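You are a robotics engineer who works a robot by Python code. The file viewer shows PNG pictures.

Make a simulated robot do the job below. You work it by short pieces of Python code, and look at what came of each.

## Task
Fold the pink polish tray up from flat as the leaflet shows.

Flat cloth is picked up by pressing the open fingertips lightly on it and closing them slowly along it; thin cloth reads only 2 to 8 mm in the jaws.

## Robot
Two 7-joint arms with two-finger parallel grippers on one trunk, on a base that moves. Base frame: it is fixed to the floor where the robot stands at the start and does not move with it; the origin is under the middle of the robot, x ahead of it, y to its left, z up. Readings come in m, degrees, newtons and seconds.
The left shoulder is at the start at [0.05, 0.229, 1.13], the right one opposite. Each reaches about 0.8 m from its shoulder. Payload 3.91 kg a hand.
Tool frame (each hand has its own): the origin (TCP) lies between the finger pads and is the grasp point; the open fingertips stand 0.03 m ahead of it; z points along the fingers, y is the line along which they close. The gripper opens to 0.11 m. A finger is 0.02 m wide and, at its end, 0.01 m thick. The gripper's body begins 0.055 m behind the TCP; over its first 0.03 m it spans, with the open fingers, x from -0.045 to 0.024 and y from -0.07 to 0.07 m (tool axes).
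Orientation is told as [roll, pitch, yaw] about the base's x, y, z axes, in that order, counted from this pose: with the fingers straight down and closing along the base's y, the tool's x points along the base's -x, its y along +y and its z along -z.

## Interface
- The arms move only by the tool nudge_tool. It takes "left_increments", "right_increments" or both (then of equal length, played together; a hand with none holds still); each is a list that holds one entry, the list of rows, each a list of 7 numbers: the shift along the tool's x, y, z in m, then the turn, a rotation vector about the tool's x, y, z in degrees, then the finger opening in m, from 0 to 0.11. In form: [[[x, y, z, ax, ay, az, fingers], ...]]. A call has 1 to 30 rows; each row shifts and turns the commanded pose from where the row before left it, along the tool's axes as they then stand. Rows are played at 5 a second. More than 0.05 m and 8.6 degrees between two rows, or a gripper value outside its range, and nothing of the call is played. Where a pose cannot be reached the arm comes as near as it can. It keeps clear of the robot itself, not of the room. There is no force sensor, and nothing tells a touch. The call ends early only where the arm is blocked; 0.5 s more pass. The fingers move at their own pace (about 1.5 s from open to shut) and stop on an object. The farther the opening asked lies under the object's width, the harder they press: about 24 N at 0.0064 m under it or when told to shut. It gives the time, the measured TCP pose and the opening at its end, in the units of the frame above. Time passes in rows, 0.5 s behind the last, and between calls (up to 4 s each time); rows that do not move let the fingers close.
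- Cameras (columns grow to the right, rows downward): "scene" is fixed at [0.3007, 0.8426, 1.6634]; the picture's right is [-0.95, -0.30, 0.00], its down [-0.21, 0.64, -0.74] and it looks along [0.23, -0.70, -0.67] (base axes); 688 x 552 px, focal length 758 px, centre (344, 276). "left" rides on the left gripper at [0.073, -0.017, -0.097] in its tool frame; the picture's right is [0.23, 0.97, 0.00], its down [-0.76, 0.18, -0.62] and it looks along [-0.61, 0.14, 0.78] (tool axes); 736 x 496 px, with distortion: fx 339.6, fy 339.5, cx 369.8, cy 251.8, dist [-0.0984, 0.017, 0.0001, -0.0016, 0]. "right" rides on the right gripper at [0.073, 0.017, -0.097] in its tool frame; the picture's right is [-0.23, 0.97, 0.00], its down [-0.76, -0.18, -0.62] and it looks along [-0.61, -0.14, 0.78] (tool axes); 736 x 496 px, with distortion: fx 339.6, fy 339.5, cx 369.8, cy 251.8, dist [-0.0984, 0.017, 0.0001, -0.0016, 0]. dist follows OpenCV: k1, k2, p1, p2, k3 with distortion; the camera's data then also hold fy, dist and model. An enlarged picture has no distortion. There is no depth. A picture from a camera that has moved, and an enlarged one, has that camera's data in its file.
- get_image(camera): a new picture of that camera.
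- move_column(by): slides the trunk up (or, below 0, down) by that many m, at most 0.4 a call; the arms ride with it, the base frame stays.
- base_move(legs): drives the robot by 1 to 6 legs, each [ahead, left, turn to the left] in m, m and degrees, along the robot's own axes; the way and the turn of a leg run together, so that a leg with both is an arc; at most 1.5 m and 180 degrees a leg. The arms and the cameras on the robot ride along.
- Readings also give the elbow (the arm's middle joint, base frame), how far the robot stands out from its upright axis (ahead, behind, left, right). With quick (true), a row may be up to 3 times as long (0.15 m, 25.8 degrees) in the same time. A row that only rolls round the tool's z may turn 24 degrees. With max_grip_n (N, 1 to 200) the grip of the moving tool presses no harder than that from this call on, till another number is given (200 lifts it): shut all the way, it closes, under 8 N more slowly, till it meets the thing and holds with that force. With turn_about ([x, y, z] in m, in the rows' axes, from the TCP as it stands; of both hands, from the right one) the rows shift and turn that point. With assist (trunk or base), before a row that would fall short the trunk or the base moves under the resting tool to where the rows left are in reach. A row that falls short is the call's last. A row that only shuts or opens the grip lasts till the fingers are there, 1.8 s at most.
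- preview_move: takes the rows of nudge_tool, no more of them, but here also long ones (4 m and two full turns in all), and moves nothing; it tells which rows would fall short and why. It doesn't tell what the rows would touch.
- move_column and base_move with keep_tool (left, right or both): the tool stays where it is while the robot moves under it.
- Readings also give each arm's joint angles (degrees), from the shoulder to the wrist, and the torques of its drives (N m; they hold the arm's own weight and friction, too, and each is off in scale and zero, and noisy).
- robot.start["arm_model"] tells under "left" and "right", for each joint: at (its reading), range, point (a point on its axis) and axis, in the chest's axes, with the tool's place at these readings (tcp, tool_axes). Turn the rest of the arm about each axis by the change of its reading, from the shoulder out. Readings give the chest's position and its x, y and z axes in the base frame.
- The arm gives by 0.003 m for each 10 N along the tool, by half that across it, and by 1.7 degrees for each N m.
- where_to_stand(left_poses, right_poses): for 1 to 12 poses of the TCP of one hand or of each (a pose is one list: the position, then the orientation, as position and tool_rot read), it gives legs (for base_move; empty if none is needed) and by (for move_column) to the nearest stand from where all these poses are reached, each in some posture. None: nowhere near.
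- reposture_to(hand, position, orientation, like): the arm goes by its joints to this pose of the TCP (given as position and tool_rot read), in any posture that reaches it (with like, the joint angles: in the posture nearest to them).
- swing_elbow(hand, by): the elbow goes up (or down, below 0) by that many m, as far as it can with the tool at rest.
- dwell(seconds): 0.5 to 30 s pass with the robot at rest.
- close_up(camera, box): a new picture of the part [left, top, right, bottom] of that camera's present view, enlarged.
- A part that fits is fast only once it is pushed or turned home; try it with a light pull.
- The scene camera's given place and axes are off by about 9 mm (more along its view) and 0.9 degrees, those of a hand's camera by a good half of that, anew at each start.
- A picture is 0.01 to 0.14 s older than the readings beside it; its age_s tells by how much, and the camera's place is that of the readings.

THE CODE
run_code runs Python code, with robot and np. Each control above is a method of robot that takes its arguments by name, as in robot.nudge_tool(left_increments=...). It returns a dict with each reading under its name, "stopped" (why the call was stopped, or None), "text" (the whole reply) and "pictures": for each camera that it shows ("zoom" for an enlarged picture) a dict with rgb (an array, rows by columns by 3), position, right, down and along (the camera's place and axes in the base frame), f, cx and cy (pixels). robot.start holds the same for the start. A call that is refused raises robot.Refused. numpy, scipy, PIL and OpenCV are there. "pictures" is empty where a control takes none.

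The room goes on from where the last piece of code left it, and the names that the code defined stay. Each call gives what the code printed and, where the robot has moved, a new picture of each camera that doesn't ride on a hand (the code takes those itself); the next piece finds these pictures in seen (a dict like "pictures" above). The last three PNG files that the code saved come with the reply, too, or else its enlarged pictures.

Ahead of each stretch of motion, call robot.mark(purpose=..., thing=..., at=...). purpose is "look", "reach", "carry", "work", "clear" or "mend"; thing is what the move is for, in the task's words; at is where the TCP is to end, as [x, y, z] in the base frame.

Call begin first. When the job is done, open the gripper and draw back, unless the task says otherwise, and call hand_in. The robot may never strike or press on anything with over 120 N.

Request:
begin()

```text
The code runs in /workdir/runs/start0.
time: 0.0
left_position: [0.4747, 0.2571, 1.0529]
left_tool_rot: [0.1, 0.1, 0.0]
left_width: 0.1099
left_joint angles: [83.9, 46.6, -60.6, 95.2, -92.2, 115.2, -133.0]
left_joint torques: [13.29, 1.78, 4.61, 0.88, -0.04, -0.1, 0.0]
left_elbow: [0.2751, 0.4421, 1.1174]
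right_position: [0.3797, -0.1725, 1.0142]
right_tool_rot: [0.0, 0.0, -0.1]
right_width: 0.1099
right_joint angles: [74.3, 42.8, -56.5, 119.5, -89.2, 115.1, -106.4]
right_joint torques: [7.61, 1.06, 6.47, 1.06, 0.27, 0.01, 0.07]
right_elbow: [0.2862, -0.4246, 1.0761]
trunk travel left (down, up): [-0.35, 0.153]
robot x, y, heading: [-0.0, 0.0037, -0.0]
stands out: [0.524, 0.295, 0.515, 0.498]
chest position: [-0.0004, -0.0007, 1.1299]
chest axes: [[1.0, 0.0, 0.0], [0.0, 1.0, 0.0], [0.0, 0.0, 1.0]]
at 0 s; pictures: scene
```

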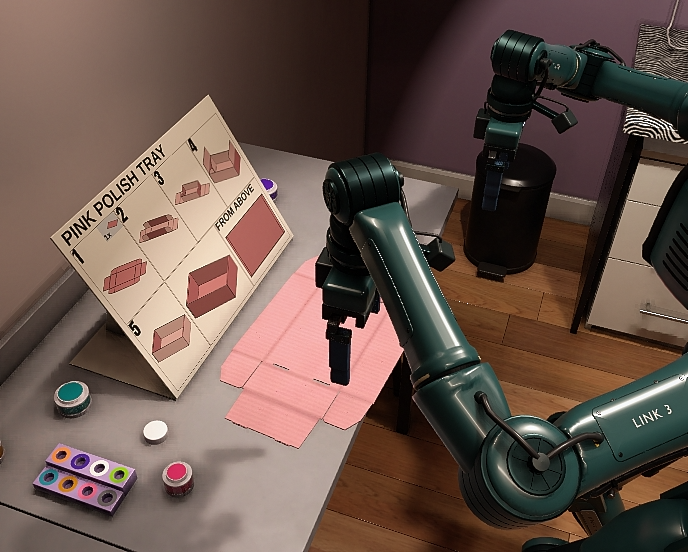

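```python
from PIL import Image
import cv2, json
def save(p,name):
    Image.fromarray(np.asarray(p['rgb']).astype(np.uint8)).save(name)
r=robot.close_up(camera='scene',box=[40,85,310,405]); save(r['pictures']['zoom'],'leaf.png')
for c in ['left','right']:
    r=robot.get_image(camera=c); save(r['pictures'][c],c+'.png'); print({k:v for k,v in r['pictures'][c].items() if k!='rgb'})
print(robot.start.keys())
print(robot.start['arm_model'])
print(robot.start['text'])
```

```text
{'position': array([0.4018, 0.2404, 1.1498]), 'right': array([-2.276e-01,  9.737e-01,  2.000e-04]), 'down': array([0.7628, 0.1782, 0.6217]), 'along': array([ 0.6052,  0.1417, -0.7833]), 'f': 339.6, 'cx': 369.8, 'cy': 251.8, 'fy': 339.5, 'dist': array([-0.0984,  0.017 ,  0.0001, -0.0016,  0.    ]), 'model': 'radial', 'age_s': 0.1}
{'position': array([ 0.3072, -0.1547,  1.1099]), 'right': array([0.2274, 0.9737, 0.0026]), 'down': array([ 0.7603, -0.1793,  0.6244]), 'along': array([ 0.6084, -0.14  , -0.7811]), 'f': 339.6, 'cx': 369.8, 'cy': 251.8, 'fy': 339.5, 'dist': array([-0.0984,  0.017 ,  0.0001, -0.0016,  0.    ]), 'model': 'radial', 'age_s': 0.09}
dict_keys(['stopped', 'text', 'time', 'left_position', 'left_tool_rot', 'left_width', 'left_joint angles', 'left_joint torques', 'left_elbow', 'right_position', 'right_tool_rot', 'right_width', 'right_joint angles', 'right_joint torques', 'right_elbow', 'trunk travel left (down, up)', 'robot x, y, heading', 'stands out', 'chest position', 'chest axes', 'pictures', 'arm_model'])
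{'left': {'at': [83.92, 46.6, -60.65, 95.16, -92.2, 115.16, -133.01], 'range': [[-66.0, 170.0], [-23.0, 147.0], [-147.0, 147.0], [2.0, 144.0], [-164.0, 164.0], [-115.0, 115.0], [-172.0, 172.0]], 'point': [[0.05, 0.1646, 0.0], [0.05, 0.229, 0.0], [0.1135, 0.2966, -0.0068], [0.2754, 0.4423, -0.0142], [0.3495, 0.3921, 0.0259], [0.4755, 0.2571, 0.1127], [0.4755, 0.2571, 0.0577]], 'axis': [[0.0, -1.0, 0.0], [0.106, 0.0, 0.9944], [-0.6832, -0.7266, 0.0728], [0.2618, -0.3368, -0.9045], [-0.6175, 0.6618, -0.4251], [0.7312, 0.6822, 0.0], [0.0001, 0.0, 1.0]], 'slides': [False, False, False, False, False, False, False], 'tcp': [0.4755, 0.2571, -0.0773], 'tool_axes': [[-1.0, -0.0001, 0.0001], [-0.0001, 1.0, 0.0], [-0.0001, 0.0, -1.0]]}, 'right': {'at': [74.25, 42.76, -56.46, 119.52, -89.17, 115.15, -106.44], 'range': [[-66.0, 170.0], [-23.0, 147.0], [-147.0, 147.0], [2.0, 144.0], [-164.0, 164.0], [-115.0, 115.0], [-172.0, 172.0]], 'point': [[0.05, -0.1646, 0.0], [0.05, -0.229, 0.0], [0.1157, -0.2921, -0.0185], [0.2829, -0.4272, -0.0542], [0.3267, -0.3498, -0.0129], [0.379, -0.1729, 0.0742], [0.379, -0.1728, 0.0192]], 'axis': [[0.0, -1.0, 0.0], [-0.2714, 0.0, -0.9625], [0.7066, -0.679, -0.1993], [-0.1349, -0.4057, 0.904], [0.2562, 0.8671, 0.4273], [-0.959, 0.2834, 0.0001], [0.0006, 0.0025, -1.0]], 'slides': [False, False, False, False, False, False, False], 'tcp': [0.3791, -0.1724, -0.1158], 'tool_axes': [[-1.0, 0.0004, -0.0006], [0.0004, 1.0, 0.0025], [0.0006, 0.0025, -1.0]]}}
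time: 0.0
left_position: [0.4747, 0.2571, 1.0529]
left_tool_rot: [0.1, 0.1, 0.0]
left_width: 0.1099
left_joint angles: [83.9, 46.6, -60.6, 95.2, -92.2, 115.2, -133.0]
left_joint torques: [13.29, 1.78, 4.61, 0.88, -0.04, -0.1, 0.0]
left_elbow: [0.2751, 0.4421, 1.1174]
right_position: [0.3797, -0.1725, 1.0142]
right_tool_rot: [0.0, 0.0, -0.1]
right_width: 0.1099
right_joint angles: [74.3, 42.8, -56.5, 119.5, -89.2, 115.1, -106.4]
right_joint torques: [7.61, 1.06, 6.47, 1.06, 0.27, 0.01, 0.07]
right_elbow: [0.2862, -0.4246, 1.0761]
trunk travel left (down, up): [-0.35, 0.153]
robot x, y, heading: [-0.0, 0.0037, -0.0]
stands out: [0.524, 0.295, 0.515, 0.498]
chest position: [-0.0004, -0.0007, 1.1299]
chest axes: [[1.0, 0.0, 0.0], [0.0, 1.0, 0.0], [0.0, 0.0, 1.0]]
at 0 s; pictures: leaf.png, left.png, right.png
```

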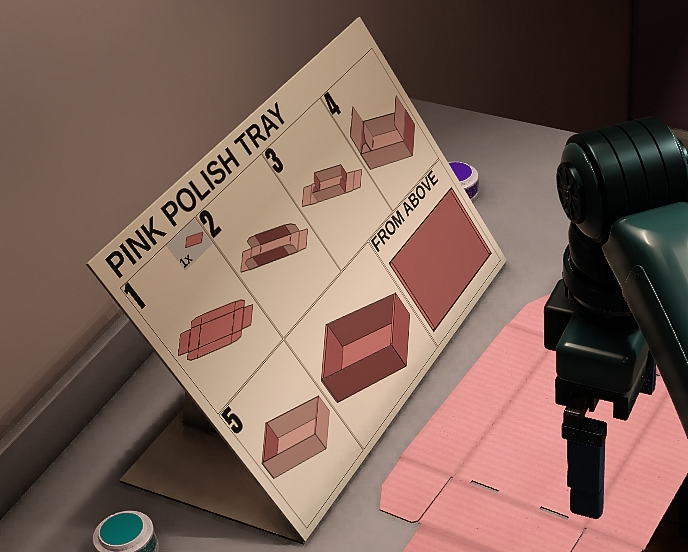

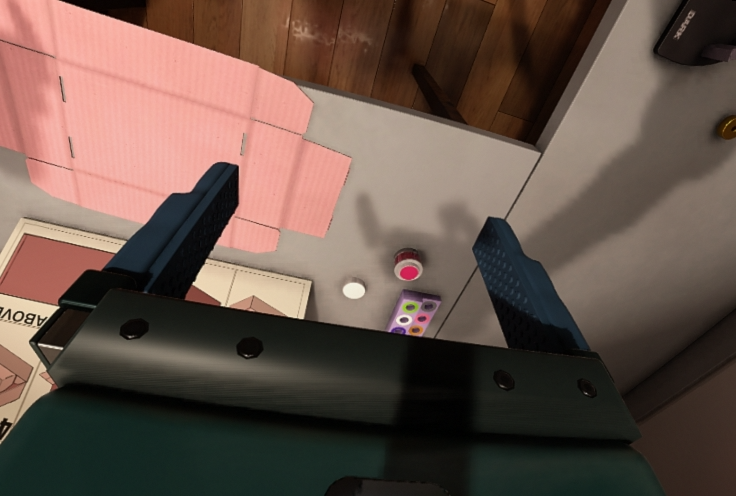

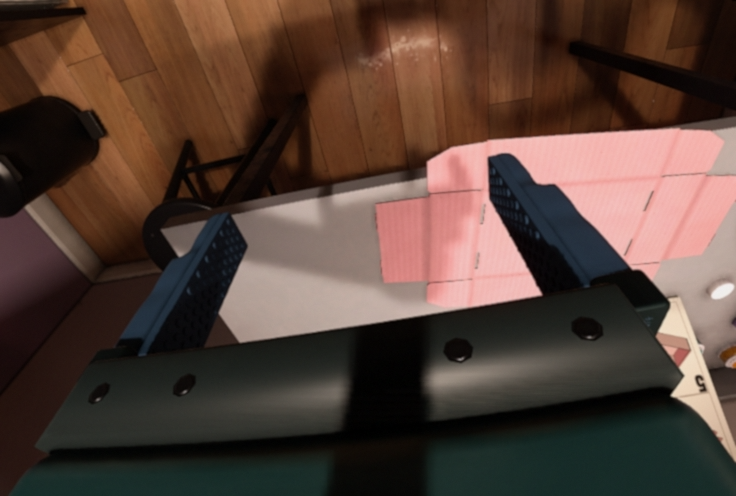

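```python
for i,b in enumerate([[80,225,170,315],[120,185,200,265],[160,140,260,220]]):
    r=robot.close_up(camera='scene',box=b); save(r['pictures']['zoom'],f'z{i}.png')
```

```text
at 0 s; pictures: z0.png, z1.png, z2.png
```

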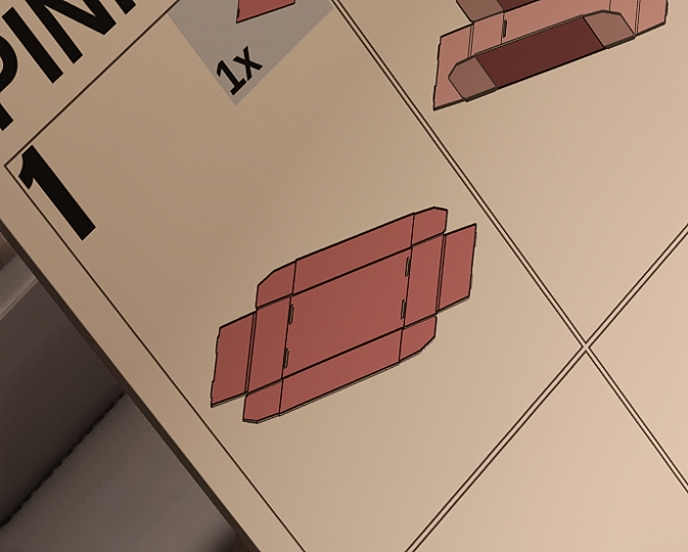

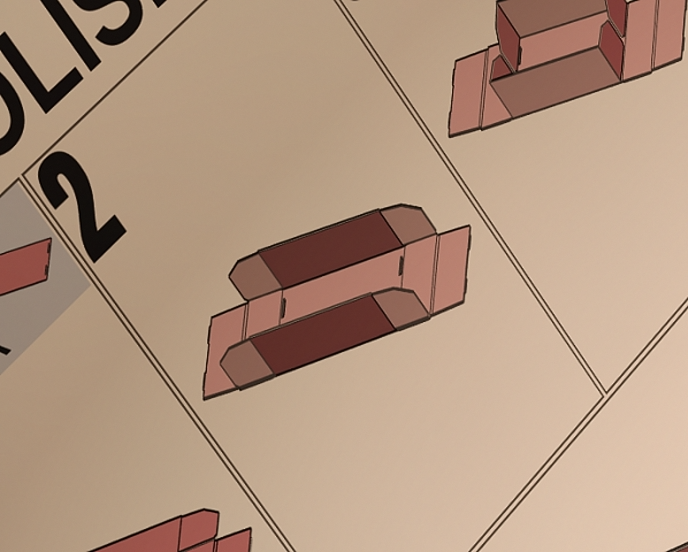

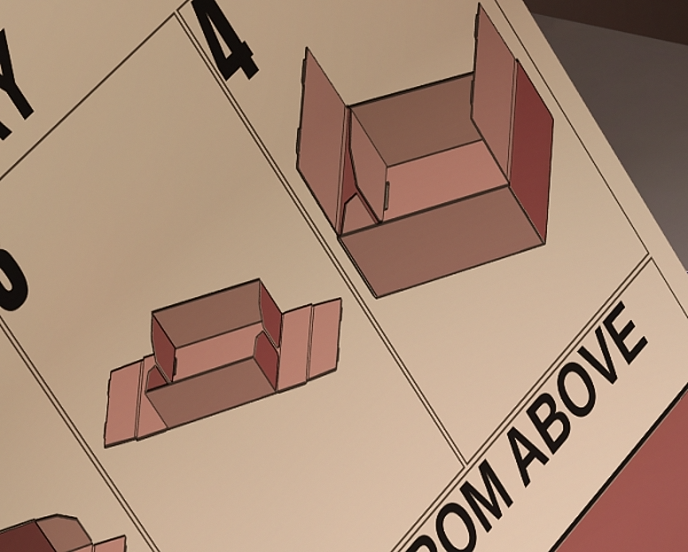

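```python
for i,b in enumerate([[135,305,215,375],[170,245,260,325],[215,185,305,280]]):
    r=robot.close_up(camera='scene',box=b); save(r['pictures']['zoom'],f'z{i}.png')
```

```text
at 0 s; pictures: z0.png, z1.png, z2.png
```

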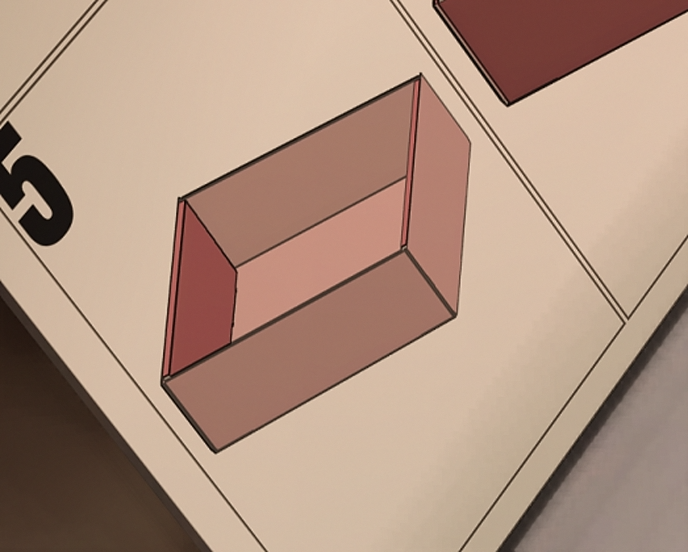

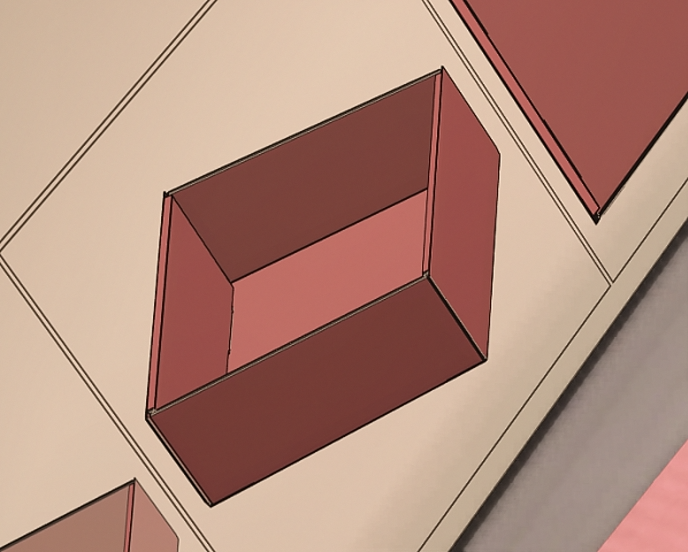

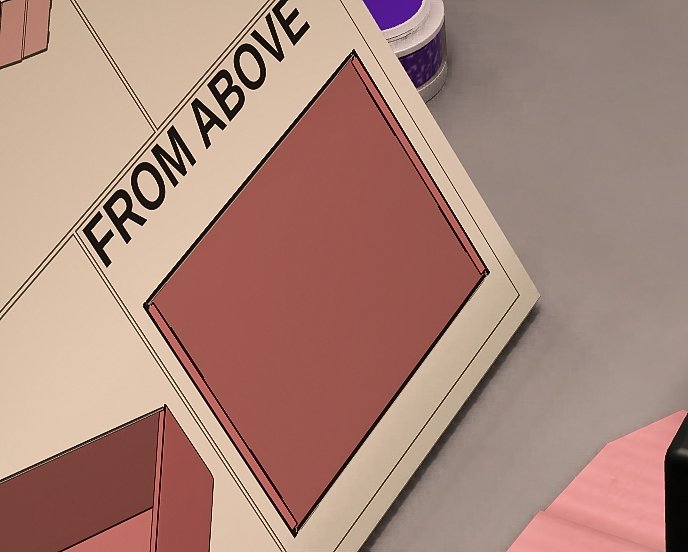

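```python
P={}
P['s0']=robot.get_image(camera='scene')['pictures']['scene']
P['s1']=robot.close_up(camera='scene',box=[210,300,410,460])['pictures']['zoom']; save(P['s1'],'z0.png')
P['l1']=robot.close_up(camera='left',box=[0,0,390,263])['pictures']['zoom']; save(P['l1'],'z1.png')
P['r1']=robot.close_up(camera='right',box=[360,90,736,343])['pictures']['zoom']; save(P['r1'],'z2.png')
P['l0']=robot.get_image(camera='left')['pictures']['left']
P['r0']=robot.get_image(camera='right')['pictures']['right']
for k in P: print(k,P[k]['rgb'].shape,{a:v for a,v in P[k].items() if a!='rgb'})
```

```text
s0 (552, 688, 3) {'position': array([0.3007, 0.8426, 1.6634]), 'right': array([-0.9524, -0.3049,  0.    ]), 'down': array([-0.2057,  0.6426, -0.7381]), 'along': array([ 0.225 , -0.7029, -0.6747]), 'f': 758.3, 'cx': 344.0, 'cy': 276.0, 'age_s': 0.068}
s1 (552, 688, 3) {'position': array([0.3007, 0.8426, 1.6634]), 'right': array([-0.9524, -0.3049,  0.    ]), 'down': array([-0.2057,  0.6426, -0.7381]), 'along': array([ 0.225 , -0.7029, -0.6747]), 'f': 2608.6, 'cx': 461.0, 'cy': -81.8, 'age_s': 0.068}
l1 (499, 736, 3) {'position': array([0.4018, 0.2404, 1.1498]), 'right': array([-2.276e-01,  9.737e-01,  2.000e-04]), 'down': array([0.7628, 0.1782, 0.6217]), 'along': array([ 0.6052,  0.1417, -0.7833]), 'f': 559.5, 'cx': 700.0, 'cy': 478.5, 'age_s': 0.1}
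r1 (499, 736, 3) {'position': array([ 0.3072, -0.1547,  1.1099]), 'right': array([0.2274, 0.9737, 0.0026]), 'down': array([ 0.7603, -0.1793,  0.6244]), 'along': array([ 0.6084, -0.14  , -0.7811]), 'f': 580.4, 'cx': 16.8, 'cy': 319.7, 'age_s': 0.09}
l0 (496, 736, 3) {'position': array([0.4018, 0.2404, 1.1498]), 'right': array([-2.276e-01,  9.737e-01,  2.000e-04]), 'down': array([0.7628, 0.1782, 0.6217]), 'along': array([ 0.6052,  0.1417, -0.7833]), 'f': 339.6, 'cx': 369.8, 'cy': 251.8, 'fy': 339.5, 'dist': array([-0.0984,  0.017 ,  0.0001, -0.0016,  0.    ]), 'model': 'radial', 'age_s': 0.1}
r0 (496, 736, 3) {'position': array([ 0.3072, -0.1547,  1.1099]), 'right': array([0.2274, 0.9737, 0.0026]), 'down': array([ 0.7603, -0.1793,  0.6244]), 'along': array([ 0.6084, -0.14  , -0.7811]), 'f': 339.6, 'cx': 369.8, 'cy': 251.8, 'fy': 339.5, 'dist': array([-0.0984,  0.017 ,  0.0001, -0.0016,  0.    ]), 'model': 'radial', 'age_s': 0.09}
at 0 s; pictures: z0.png, z1.png, z2.png
```

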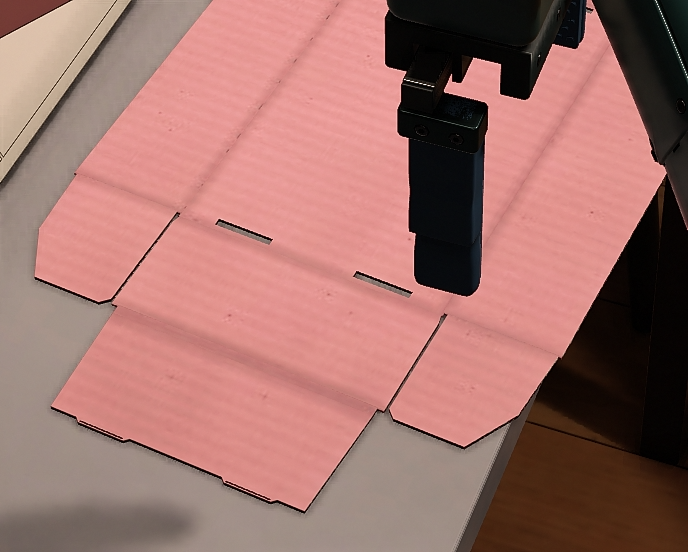

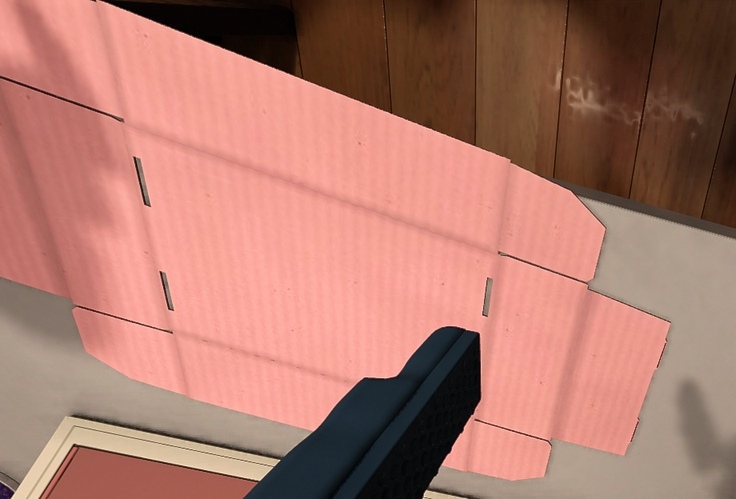

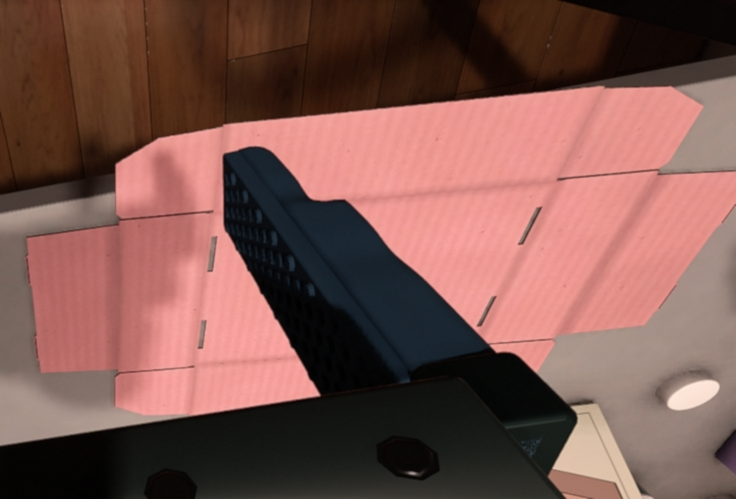

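```python
def ray(p,u,v):
    if 'dist' in p and p.get('dist') is not None and np.any(p['dist']):
        K=np.array([[p['f'],0,p['cx']],[0,p.get('fy',p['f']),p['cy']],[0,0,1]])
        x,y=cv2.undistortPointsIter(np.array([[[u,v]]],float),K,np.array(p['dist']),None,None,(3,100,1e-9))[0,0]
    else:
        x,y=(u-p['cx'])/p['f'],(v-p['cy'])/p['f']
    d=np.array(p['along'])+x*np.array(p['right'])+y*np.array(p['down'])
    return np.array(p['position']),d/np.linalg.norm(d)
def proj(p,X):
    X=np.atleast_2d(X)-p['position']
    x=X@p['right'];y=X@p['down'];z=X@p['along']
    x=x/z;y=y/z
    if 'dist' in p and p.get('dist') is not None and np.any(p['dist']):
        k1,k2,p1,p2,k3=p['dist'];r2=x*x+y*y;s=1+k1*r2+k2*r2*r2+k3*r2**3
        x,y=x*s+2*p1*x*y+p2*(r2+2*x*x),y*s+p1*(r2+2*y*y)+2*p2*x*y
    return np.stack([p['cx']+p['f']*x,p['cy']+p.get('fy',p['f'])*y],-1)
def tri(obs):
    A=np.zeros((3,3));b=np.zeros(3);rs=[]
    for p,u,v in obs:
        o,d=ray(p,u,v);M=np.eye(3)-np.outer(d,d);A+=M;b+=M@o;rs.append((o,M))
    X=np.linalg.solve(A,b)
    return X,[round(float(np.linalg.norm(M@(X-o))),4) for o,M in rs]
def onz(p,u,v,z):
    o,d=ray(p,u,v);return o+d*(z-o[2])/d[2]
s1,l1,r1=P['s1'],P['l1'],P['r1']
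pts={
'Lslot near a':[(s1,411,293),(l1,489,278),(r1,540,207)],
'Lslot near b':[(s1,355,274),(l1,485,316),(r1,521,244)],
'Lslot far a':[(s1,271,241),(r1,493,296)],
'Lslot far b':[(s1,218,222),(r1,480,325)],
'Rslot near a':[(l1,137,156),(r1,214,237)],
'Rslot near b':[(l1,148,207),(r1,210,271)],
'Rslot far a':[(l1,163,271),(r1,204,320)],
'Rslot far b':[(l1,171,310),(r1,201,348)],
'L near corner':[(s1,444,315),(l1,499,253),(r1,558,179)],
'L far corner':[(s1,178,213),(l1,475,420)],
'R near corner':[(l1,123,120),(r1,213,212)],
'R far corner':[(l1,172,332),(r1,194,367)],
'L near wall top':[(s1,560,358),(l1,510,159),(r1,604,87)],
'R near wall top':[(l1,97,1),(r1,223,125)],
'L flap near':[(s1,304,511),(l1,671,322)],
'L flap far':[(s1,51,407),(l1,625,455),(r1,646,325)],
'L ear near tip':[(s1,464,446),(l1,606,229),(r1,703,106)],
}
np.set_printoptions(precision=4,suppress=True)
for k,o in pts.items(): print(k,*tri(o))
```

```text
Lslot near a [0.5556 0.1372 0.7663] [0.0114, 0.008, 0.0047]
Lslot near b [0.5833 0.134  0.7662] [0.0118, 0.0079, 0.0048]
Lslot far a [0.6248 0.1307 0.7639] [0.0085, 0.0085]
Lslot far b [0.6514 0.1278 0.7647] [0.0085, 0.0085]
Rslot near a [ 0.532  -0.0706  0.772 ] [0.0003, 0.0003]
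Rslot near b [ 0.5605 -0.074   0.7719] [0.0013, 0.0013]
Rslot far a [ 0.603  -0.0794  0.7721] [0.0002, 0.0002]
Rslot far b [ 0.6307 -0.0827  0.7726] [0.0005, 0.0005]
L near corner [0.538  0.1433 0.7645] [0.0112, 0.0082, 0.0046]
L far corner [0.6717 0.1246 0.7637] [0.0099, 0.0099]
R near corner [ 0.5131 -0.071   0.7723] [0.0008, 0.0008]
R far corner [ 0.6496 -0.0886  0.7721] [0.0002, 0.0002]
L near wall top [0.4819 0.1498 0.7634] [0.0104, 0.0084, 0.0049]
R near wall top [ 0.4576 -0.0639  0.7713] [0.0017, 0.0017]
L flap near [0.5616 0.2586 0.7543] [0.0066, 0.0066]
L flap far [0.6805 0.2459 0.7686] [0.0105, 0.0058, 0.0051]
L ear near tip [0.5073 0.2097 0.7648] [0.0094, 0.0074, 0.0042]
at 0 s; pictures: none, as the robot has not moved
```

```python
P['s2']=robot.close_up(camera='scene',box=[215,385,315,455])['pictures']['zoom']; save(P['s2'],'z0.png')
P['s3']=robot.close_up(camera='scene',box=[210,330,300,402])['pictures']['zoom']; save(P['s3'],'z1.png')
P['s4']=robot.close_up(camera='scene',box=[300,365,390,437])['pictures']['zoom']; save(P['s4'],'z2.png')
```

```text
at 0 s; pictures: z0.png, z1.png, z2.png
```

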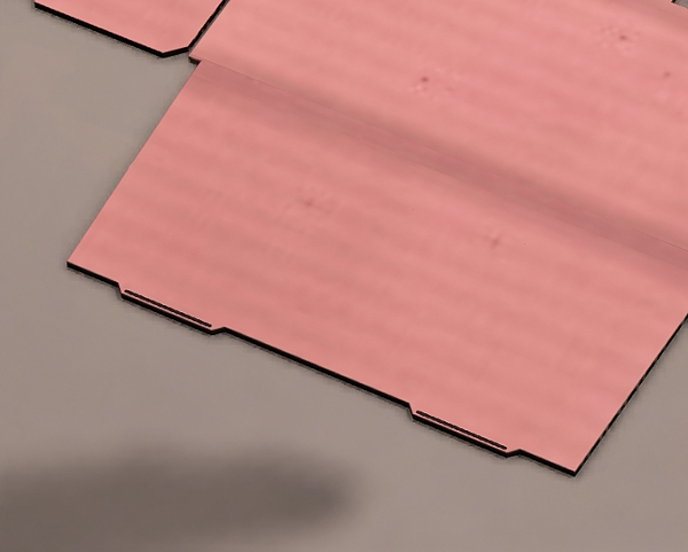

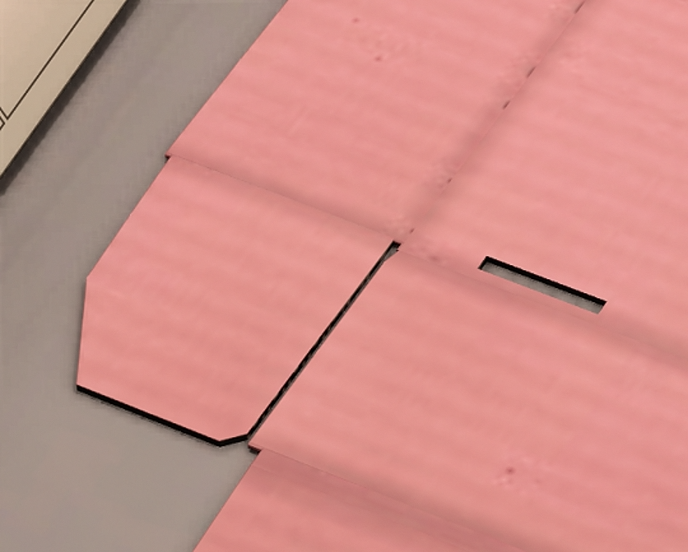

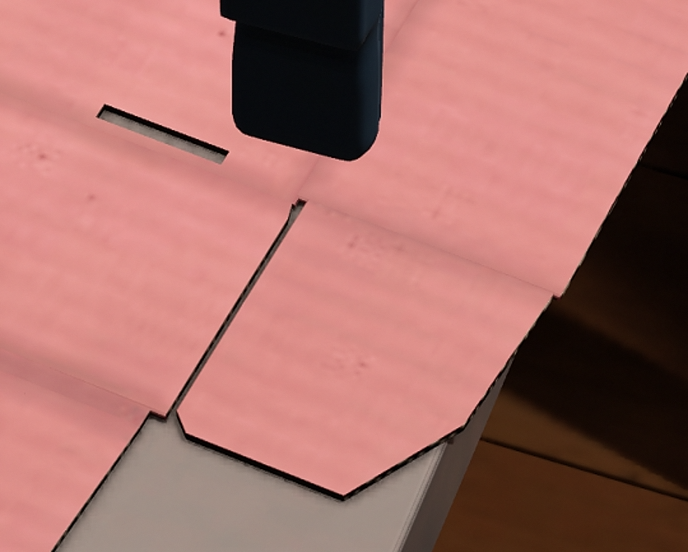

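```python
P['l2']=robot.close_up(camera='left',box=[200,50,380,260])['pictures']['zoom']; save(P['l2'],'z0.png')
P['l3']=robot.close_up(camera='left',box=[0,0,160,220])['pictures']['zoom']; save(P['l3'],'z1.png')
P['r2']=robot.close_up(camera='right',box=[360,130,540,320])['pictures']['zoom']; save(P['r2'],'z2.png')
```

```text
at 0 s; pictures: z0.png, z1.png, z2.png
```

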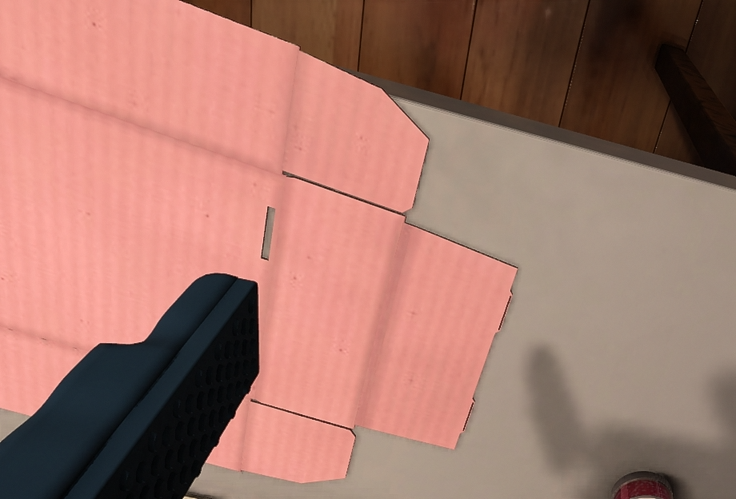

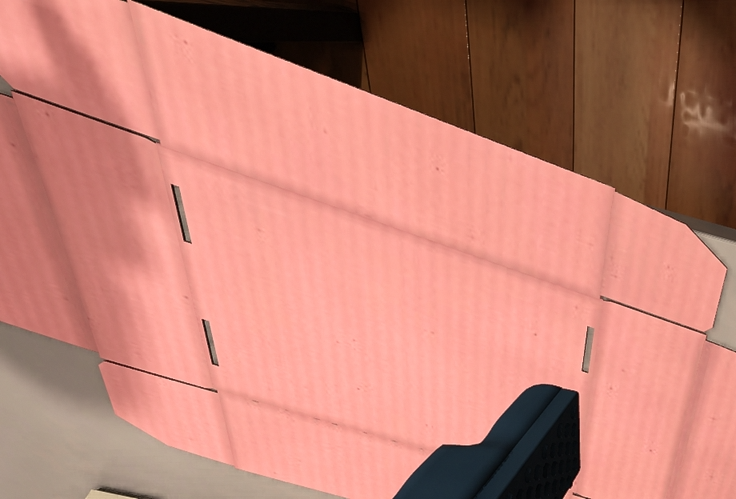

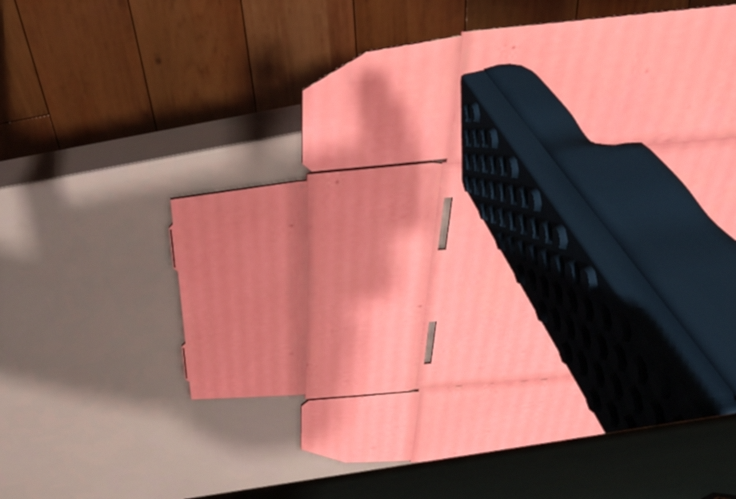

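```python
from scipy.optimize import least_squares
from scipy.spatial.transform import Rotation as Rot
OBS={
's1':[('A',1,-1,444,315),('A',1,1,178,213),('B',1,-1,560,358),('B',1,1,75,174),('F',1,-1,304,511),('F',1,1,51,407)],
's3':[('B',1,1,166,155),('A',1,1,398,242),('C',1,1,87,277),('D',1,1,77,385),('E',1,1,249,446),('S1',1,1,482,262),('S2',1,1,603,307)],
's4':[('A',1,-1,302,200),('B',1,-1,561,296),('C',1,-1,463,427),('D',1,-1,343,494),('E',1,-1,164,415),('S1',1,-1,226,157),('S2',1,-1,101,111)],
's2':[('F',1,1,67,262),('F',1,-1,575,471),('E',1,1,190,57)],
'l2':[('A',1,-1,283,173),('B',1,-1,299,45),('C',1,-1,383,89),('D',1,-1,429,138),('E',1,-1,406,215),('F',1,-1,518,268),('F',1,1,456,449),('A',1,1,251,401),('E',1,1,355,428),('S1',1,-1,272,207),('S2',1,-1,264,259),('D',1,1,346,479),('C',1,1,303,482),('B',1,1,241,472)],
'l3':[('A',-1,-1,159,141),('A',-1,1,217,391),('S1',-1,-1,175,185),('S2',-1,-1,188,242),('S2',-1,1,205,319),('S1',-1,1,215,365),('D',-1,1,116,414),('C',-1,1,167,445),('B',-1,1,237,467),('E',-1,-1,12,95),('E',-1,1,102,358),('B',1,-1,614,187),('A',1,-1,601,298)],
'r2':[('A',-1,-1,446,160),('A',-1,1,418,390),('B',-1,-1,461,32),('C',-1,-1,364,52),('D',-1,-1,303,90),('F',-1,-1,171,198),('F',-1,1,191,399),('S1',-1,-1,449,198),('S2',-1,-1,442,249),('S2',-1,1,433,322),('S1',-1,1,428,363),('E',-1,-1,307,174),('E',-1,1,305,398),('D',-1,1,302,449),('C',-1,1,345,462)],
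'r1':[('A',1,-1,558,179),('B',1,-1,604,87),('C',1,-1,671,87),('D',1,-1,703,106),('S1',1,-1,540,207),('S2',1,-1,521,244),('S2',1,1,493,296),('S1',1,1,480,325),('F',1,1,646,325)]}
names=['A','B','C','D','E','F','S1','S2']
def corr(p,c):
    # c: 3 shift, 3 rotvec in camera axes (right, down, along)
    q=dict(p);M=np.stack([p['right'],p['down'],p['along']],1).astype(float)
    U,_,Vt=np.linalg.svd(M);M=U@Vt
    M2=M@Rot.from_rotvec(c[3:]).as_matrix()
    q['position']=np.array(p['position'])+M@c[:3];q['right'],q['down'],q['along']=M2.T
    return q
def b2w(pose,u,v,h=0):
    x,y,z,t=pose
    eu=np.array([-np.sin(t),np.cos(t),0]);ev=np.array([np.cos(t),np.sin(t),0])
    return np.array([x,y,z+h])+u*eu+v*ev
def res(x,show=False):
    pose=x[:4];F=dict(zip(names,x[4:20].reshape(8,2)));C={'s':x[20:26],'l':x[26:32],'r':x[32:38]}
    out=[]
    for k,obs in OBS.items():
        q=corr(P[k],C[k[0]])
        for n,su,sv,u,v in obs:
            e=proj(q,b2w(pose,su*F[n][0],sv*F[n][1]))[0]-[u,v]
            if show and np.abs(e).max()>2.5: print(k,n,su,sv,e)
            out+=list(e/(2.0 if k in('s2','s3','s4') else 1.0))
    for k,(a,b) in {'s':(0.006,0.009),'l':(0.003,0.005),'r':(0.003,0.005)}.items():
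        out+=list(C[k][:3]/a)+list(C[k][3:]/b)
    return np.array(out)
x0=np.r_[0.593,0.027,0.771,-0.12,np.array([[.108,.068],[.108,.124],[.15,.12],[.168,.1],[.165,.067],[.225,.06],[.103,.05],[.103,.02]]).ravel(),np.zeros(18)]
sol=least_squares(res,x0);x=sol.x;res(x,True)
print(sol.cost,x[:4],np.degrees(x[3]));print(dict(zip(names,x[4:20].reshape(8,2))));print(x[20:].reshape(3,6))
cov=np.linalg.inv(sol.jac.T@sol.jac);print(np.sqrt(np.diag(cov))[:8])
CC={'s':x[20:26],'l':x[26:32],'r':x[32:38]};pose0=x[:4].copy()
for k in ['s4']:
    for q in (P[k],corr(P[k],CC['s'])):
        print(proj(q,[[0.4747+0.01,0.322,1.0229],[0.4747-0.01,0.322,1.0229]]))
P['s5']=robot.close_up(camera='scene',box=[450,130,540,220])['pictures']['zoom']; save(P['s5'],'z0.png')
P['s6']=robot.close_up(camera='scene',box=[300,290,400,400])['pictures']['zoom']; save(P['s6'],'z1.png')
for q in (P['s5'],corr(P['s5'],CC['s'])):
    print(proj(q,[[0.3797+0.01,-0.1725+.065,0.9842],[0.3797-0.01,-0.1725+.065,0.9842],[0.3797+0.01,-0.1725-.055,0.9842],[0.3797-0.01,-0.1725-.055,0.9842]]))
```

```text
s3 C 1 1 [-0.6     3.8342]
l3 E -1 -1 [-0.3241 -2.9343]
40.677599424448246 [ 0.5869  0.0242  0.7775 -0.1251] -7.166856212587514
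{'A': array([0.1046, 0.0673]), 'B': array([0.1041, 0.1228]), 'C': array([0.1413, 0.1188]), 'D': array([0.1656, 0.1055]), 'E': array([0.1636, 0.0666]), 'F': array([0.2235, 0.0607]), 'S1': array([0.1016, 0.0489]), 'S2': array([0.1015, 0.0213])}
[[-0.0029 -0.0031 -0.0009  0.016   0.0009 -0.0158]
 [ 0.0006 -0.0023 -0.0016  0.0047 -0.0073  0.0019]
 [ 0.0006  0.0011  0.0016  0.0075  0.0028 -0.0005]]
[0.0026 0.0022 0.0032 0.0031 0.0006 0.0004 0.0006 0.0007]
[[222.3895  13.4588]
 [354.0154  45.7554]]
[[224.4733 127.2892]
 [355.804  161.8723]]
[[249.473  378.0075]
 [330.3524 392.728 ]
 [330.7646 122.012 ]
 [406.3777 134.7801]]
[[261.7308 479.9576]
 [342.2323 495.9523]
 [345.2786 225.6583]
 [420.4869 239.5992]]
at 0 s; pictures: z0.png, z1.png
```

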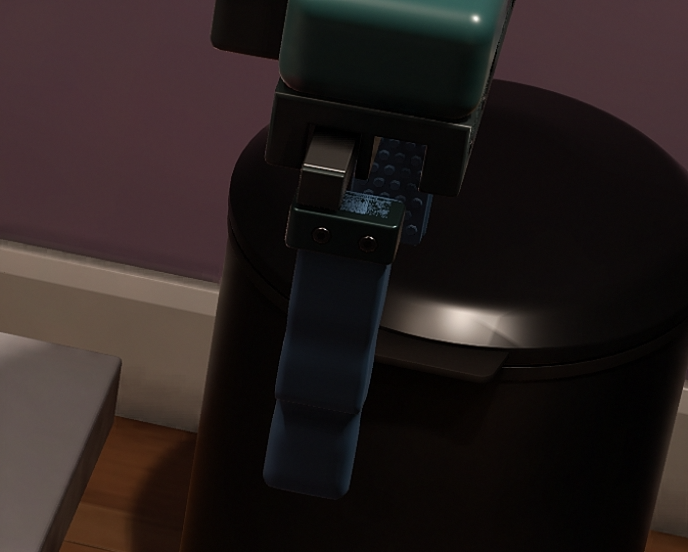

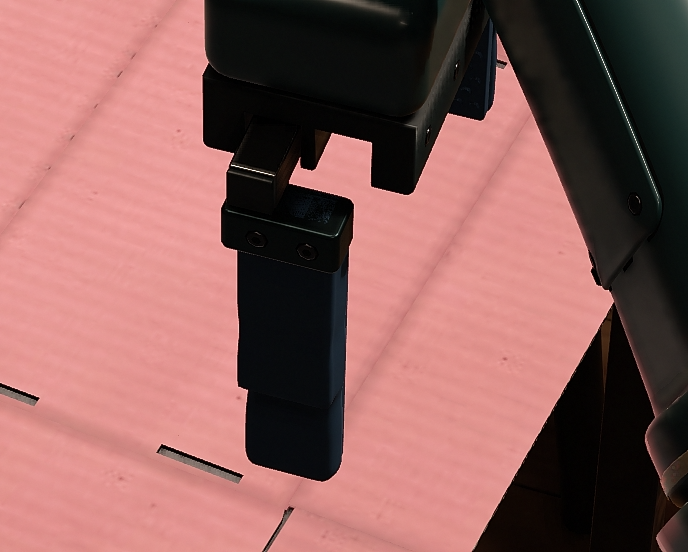

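```python
def res2(x):
    out=list(res(x))
    q=corr(P['s4'],x[20:26]); out+=list((proj(q,[0.4747,0.322,1.0229])[0]-[298,146])/5)
    q=corr(P['s5'],x[20:26]); out+=list((proj(q,[0.3797,-0.1075,0.9842])[0]-[306,491])/4)
    return np.array(out)
sol=least_squares(res2,x);x=sol.x
print(sol.cost,x[:4],np.degrees(x[3]));FE=dict(zip(names,x[4:20].reshape(8,2)));print(FE);print(x[20:].reshape(3,6))
cov=np.linalg.inv(sol.jac.T@sol.jac);print(np.sqrt(np.diag(cov))[:8])
CC={'s':x[20:26].copy(),'l':x[26:32].copy(),'r':x[32:38].copy()};pose0=x[:4].copy()
Q={k:corr(P[k],CC[k[0]]) for k in P}
zt=pose0[2]-0.0015
print('table edge')
for k,u,v in [('s4',398,551),('s4',444,446),('l2',392,95),('l2',735,188),('r2',0,187),('r2',300,131),('s0',459,189),('s0',305,551),('r0',163,230),('l0',541,153),('r0',240,343)]:
    print(k,onz(Q[k],u,v,zt))
print('leaflet')
for k,u,v in [('s0',177,399),('s0',294,238),('s0',70,364),('l0',311,281),('l0',22,219),('r0',678,297)]:
    print(k,onz(Q[k],u,v,zt))
print('things')
for k,u,v in [('s0',155,434),('s0',178,484),('s0',73,402),('s0',85,485),('s0',266,192)]:
    print(k,onz(Q[k],u,v,zt+0.01))
for su in (1,-1):
  for sv in (1,-1):
    print(su,sv,[(n,b2w(pose0,su*FE[n][0],sv*FE[n][1])[:2]) for n in 'ABDF'])
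# top-down rectified picture
def topdown(q,z,xr=(0.35,0.95),yr=(-0.4,0.5),s=1000):
    xs=np.arange(xr[1],xr[0],-1/s);ys=np.arange(yr[1],yr[0],-1/s)
    Y,X=np.meshgrid(ys,xs);Xw=np.stack([X.ravel(),Y.ravel(),np.full(X.size,z)],1)
    uv=proj(q,Xw).astype(np.float32)
    return cv2.remap(np.asarray(q['rgb']),uv[:,0].reshape(X.shape),uv[:,1].reshape(X.shape),cv2.INTER_CUBIC)
Image.fromarray(topdown(Q['s0'],zt)).save('z0.png')
Image.fromarray(topdown(Q['r0'],zt)).save('z1.png')
```

```text
40.84919982052413 [ 0.5881  0.0241  0.7775 -0.1249] -7.157778168210281
{'A': array([0.1047, 0.0674]), 'B': array([0.1042, 0.123 ]), 'C': array([0.1414, 0.1189]), 'D': array([0.1658, 0.1056]), 'E': array([0.1637, 0.0667]), 'F': array([0.2237, 0.0608]), 'S1': array([0.1017, 0.0489]), 'S2': array([0.1016, 0.0213])}
[[-0.0041 -0.0032 -0.0018  0.0163  0.001  -0.0161]
 [ 0.0004 -0.0014 -0.0013  0.0045 -0.0072  0.0018]
 [ 0.0006  0.002   0.002   0.0072  0.0028 -0.0006]]
[0.0013 0.0019 0.0022 0.0024 0.0005 0.0004 0.0005 0.0006]
table edge
s4 [0.4906 0.2095 0.776 ]
s4 [0.4898 0.1835 0.776 ]
l2 [0.4898 0.1834 0.776 ]
l2 [0.4939 0.3475 0.776 ]
r2 [ 0.4777 -0.2622  0.776 ]
r2 [ 0.4811 -0.1304  0.776 ]
s0 [ 0.473  -0.4486  0.776 ]
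s0 [0.4931 0.3947 0.776 ]
r0 [ 0.4752 -0.4515  0.776 ]
l0 [0.4982 0.4669 0.776 ]
r0 [ 0.7018 -0.4598  0.776 ]
leaflet
s0 [0.7592 0.2283 0.776 ]
s0 [ 0.7333 -0.188   0.776 ]
s0 [0.9491 0.2199 0.776 ]
l0 [0.7616 0.2301 0.776 ]
l0 [ 0.7407 -0.1948  0.776 ]
r0 [0.7631 0.2343 0.776 ]
things
s0 [0.7538 0.3018 0.786 ]
s0 [0.6849 0.3644 0.786 ]
s0 [0.8954 0.2896 0.786 ]
s0 [0.801  0.4055 0.786 ]
s0 [ 0.8344 -0.2954  0.786 ]
1 1 [('A', array([0.668 , 0.1196])), ('B', array([0.7231, 0.1122])), ('D', array([0.7136, 0.1754])), ('F', array([0.6763, 0.2385]))]
1 -1 [('A', array([0.5343, 0.1364])), ('B', array([0.4791, 0.1428])), ('D', array([0.5039, 0.2017])), ('F', array([0.5557, 0.2537]))]
-1 1 [('A', array([ 0.6419, -0.0882])), ('B', array([ 0.6971, -0.0946])), ('D', array([ 0.6723, -0.1535])), ('F', array([ 0.6205, -0.2055]))]
-1 -1 [('A', array([ 0.5082, -0.0714])), ('B', array([ 0.4531, -0.064 ])), ('D', array([ 0.4626, -0.1272])), ('F', array([ 0.4999, -0.1903]))]
at 0 s; pictures: z0.png, z1.png
```

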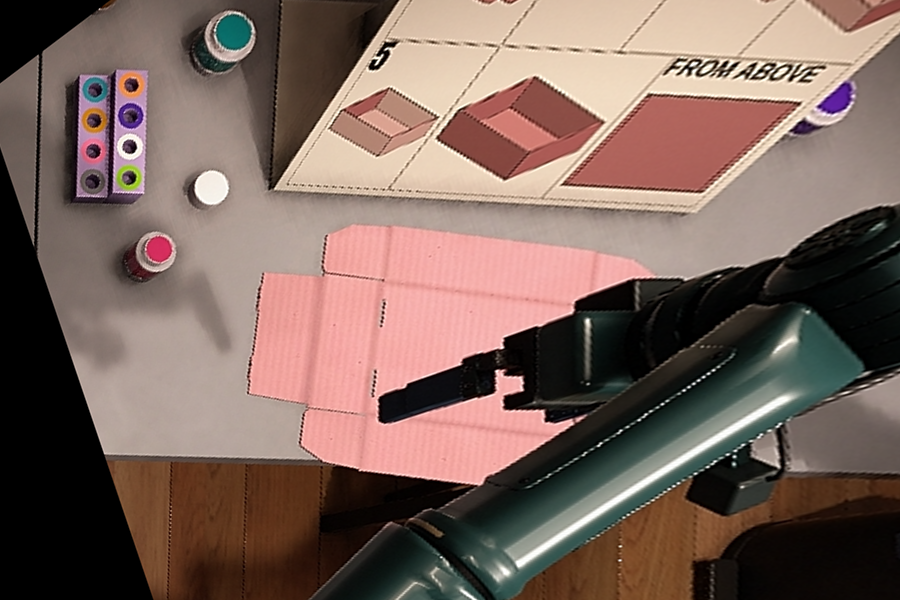

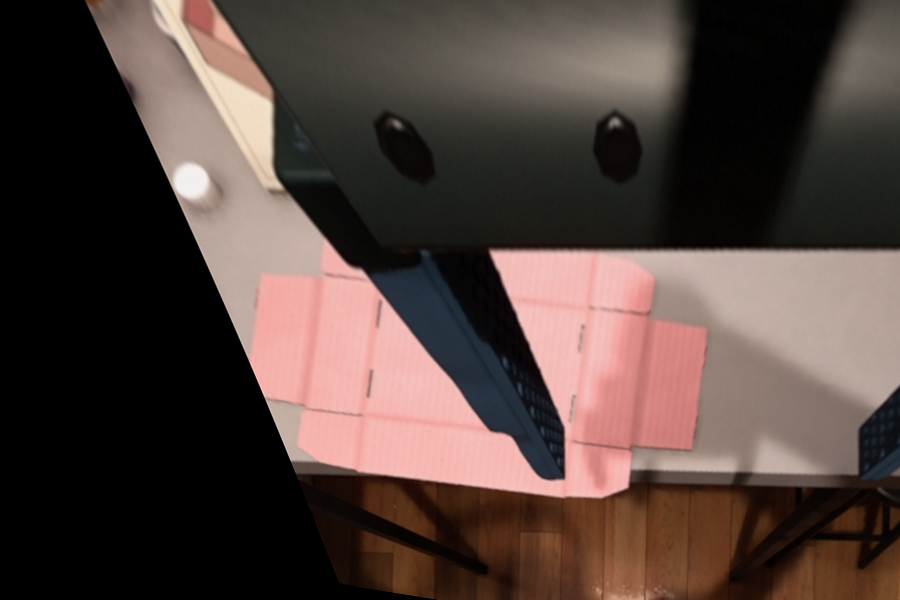

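```python
R0=np.diag([-1.,1,-1])
def rpy2R(r): return Rot.from_euler('xyz',r,degrees=True).as_matrix()@R0
def R2rpy(R): return Rot.from_matrix(R@R0.T).as_euler('xyz',degrees=True)
def rot(ax,deg):
    ax=np.array(ax,float);return Rot.from_rotvec(ax/np.linalg.norm(ax)*np.radians(deg)).as_matrix()
AM=robot.start['arm_model']
def fk(h,q,chest=np.array([-0.0004,-0.0007,1.1299])):
    m=AM[h];R=np.eye(3);t=np.zeros(3);pts=[];axs=[]
    for i in range(7):
        a=np.array(m['axis'][i]);a=a/np.linalg.norm(a);p=np.array(m['point'][i])
        pts.append(R@p+t+chest);axs.append(R@a)
        th=np.radians(q[i]-m['at'][i]);K=np.array([[0,-a[2],a[1]],[a[2],0,-a[0]],[-a[1],a[0],0]])
        Ri=np.eye(3)+np.sin(th)*K+(1-np.cos(th))*K@K
        t=t+R@(p-Ri@p);R=R@Ri
    return R@np.array(m['tcp'])+t+chest,R@np.array(m['tool_axes']).T,np.array(pts),np.array(axs)
def ik(h,p,R,q0,chest=np.array([-0.0004,-0.0007,1.1299]),it=60):
    rg=np.array(AM[h]['range']);q=np.clip(np.array(q0,float),rg[:,0],rg[:,1]);mid=rg.mean(1);half=(rg[:,1]-rg[:,0])/2
    for k in range(it):
        pp,RR,pts,axs=fk(h,q,chest)
        e=np.r_[p-pp,0.2*Rot.from_matrix(R@RR.T).as_rotvec()]
        J=np.r_[np.cross(axs,pp-pts).T,0.2*axs.T]
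        s=(q-mid)/half;w=1/(1+200*np.maximum(np.abs(s)-0.85,0)**2*10)
        Ji=(w[:,None]*J.T)@np.linalg.inv(J@(w[:,None]*J.T)+1e-5*np.eye(6))
        dq=Ji@e+(np.eye(7)-Ji@J)@(-0.08*s**7)*(k<it-8)
        q=np.clip(q+np.degrees(dq*min(1,0.3/max(1e-9,np.abs(dq).max()))),rg[:,0],rg[:,1])
    pp,RR,pts,axs=fk(h,q,chest)
    return q,np.linalg.norm(p-pp),np.degrees(np.linalg.norm(Rot.from_matrix(R@RR.T).as_rotvec()))
for h in ('left','right'):
    p,R,pts,axs=fk(h,AM[h]['at']);print(p,np.linalg.norm(pts[3]-pts[1]),np.linalg.norm(pts[5]-pts[3]))
P['s7']=robot.close_up(camera='scene',box=[450,20,630,220])['pictures']['zoom']; save(P['s7'],'z0.png')
P['s8']=robot.close_up(camera='scene',box=[280,140,480,400])['pictures']['zoom']; save(P['s8'],'z1.png')
# leaflet top corners: above the base line, in the plane through each side
for (u,v),y in [((51,237),0.22),((208,95),-0.2)]:
    o,d=ray(Q['s0'],u,v);print(o+d*(y-o[1])/d[1])
print(Q['s0']['position'])
```

```text
[0.4751 0.2564 1.0526] 0.31065043054855085 0.3007368617246646
[ 0.3787 -0.1731  1.0141] 0.3105853988841072 0.3006497297520821
[0.909  0.22   1.0394]
[ 0.8862 -0.2     1.0385]
[0.3048 0.843  1.667 ]
at 0 s; pictures: z0.png, z1.png
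```

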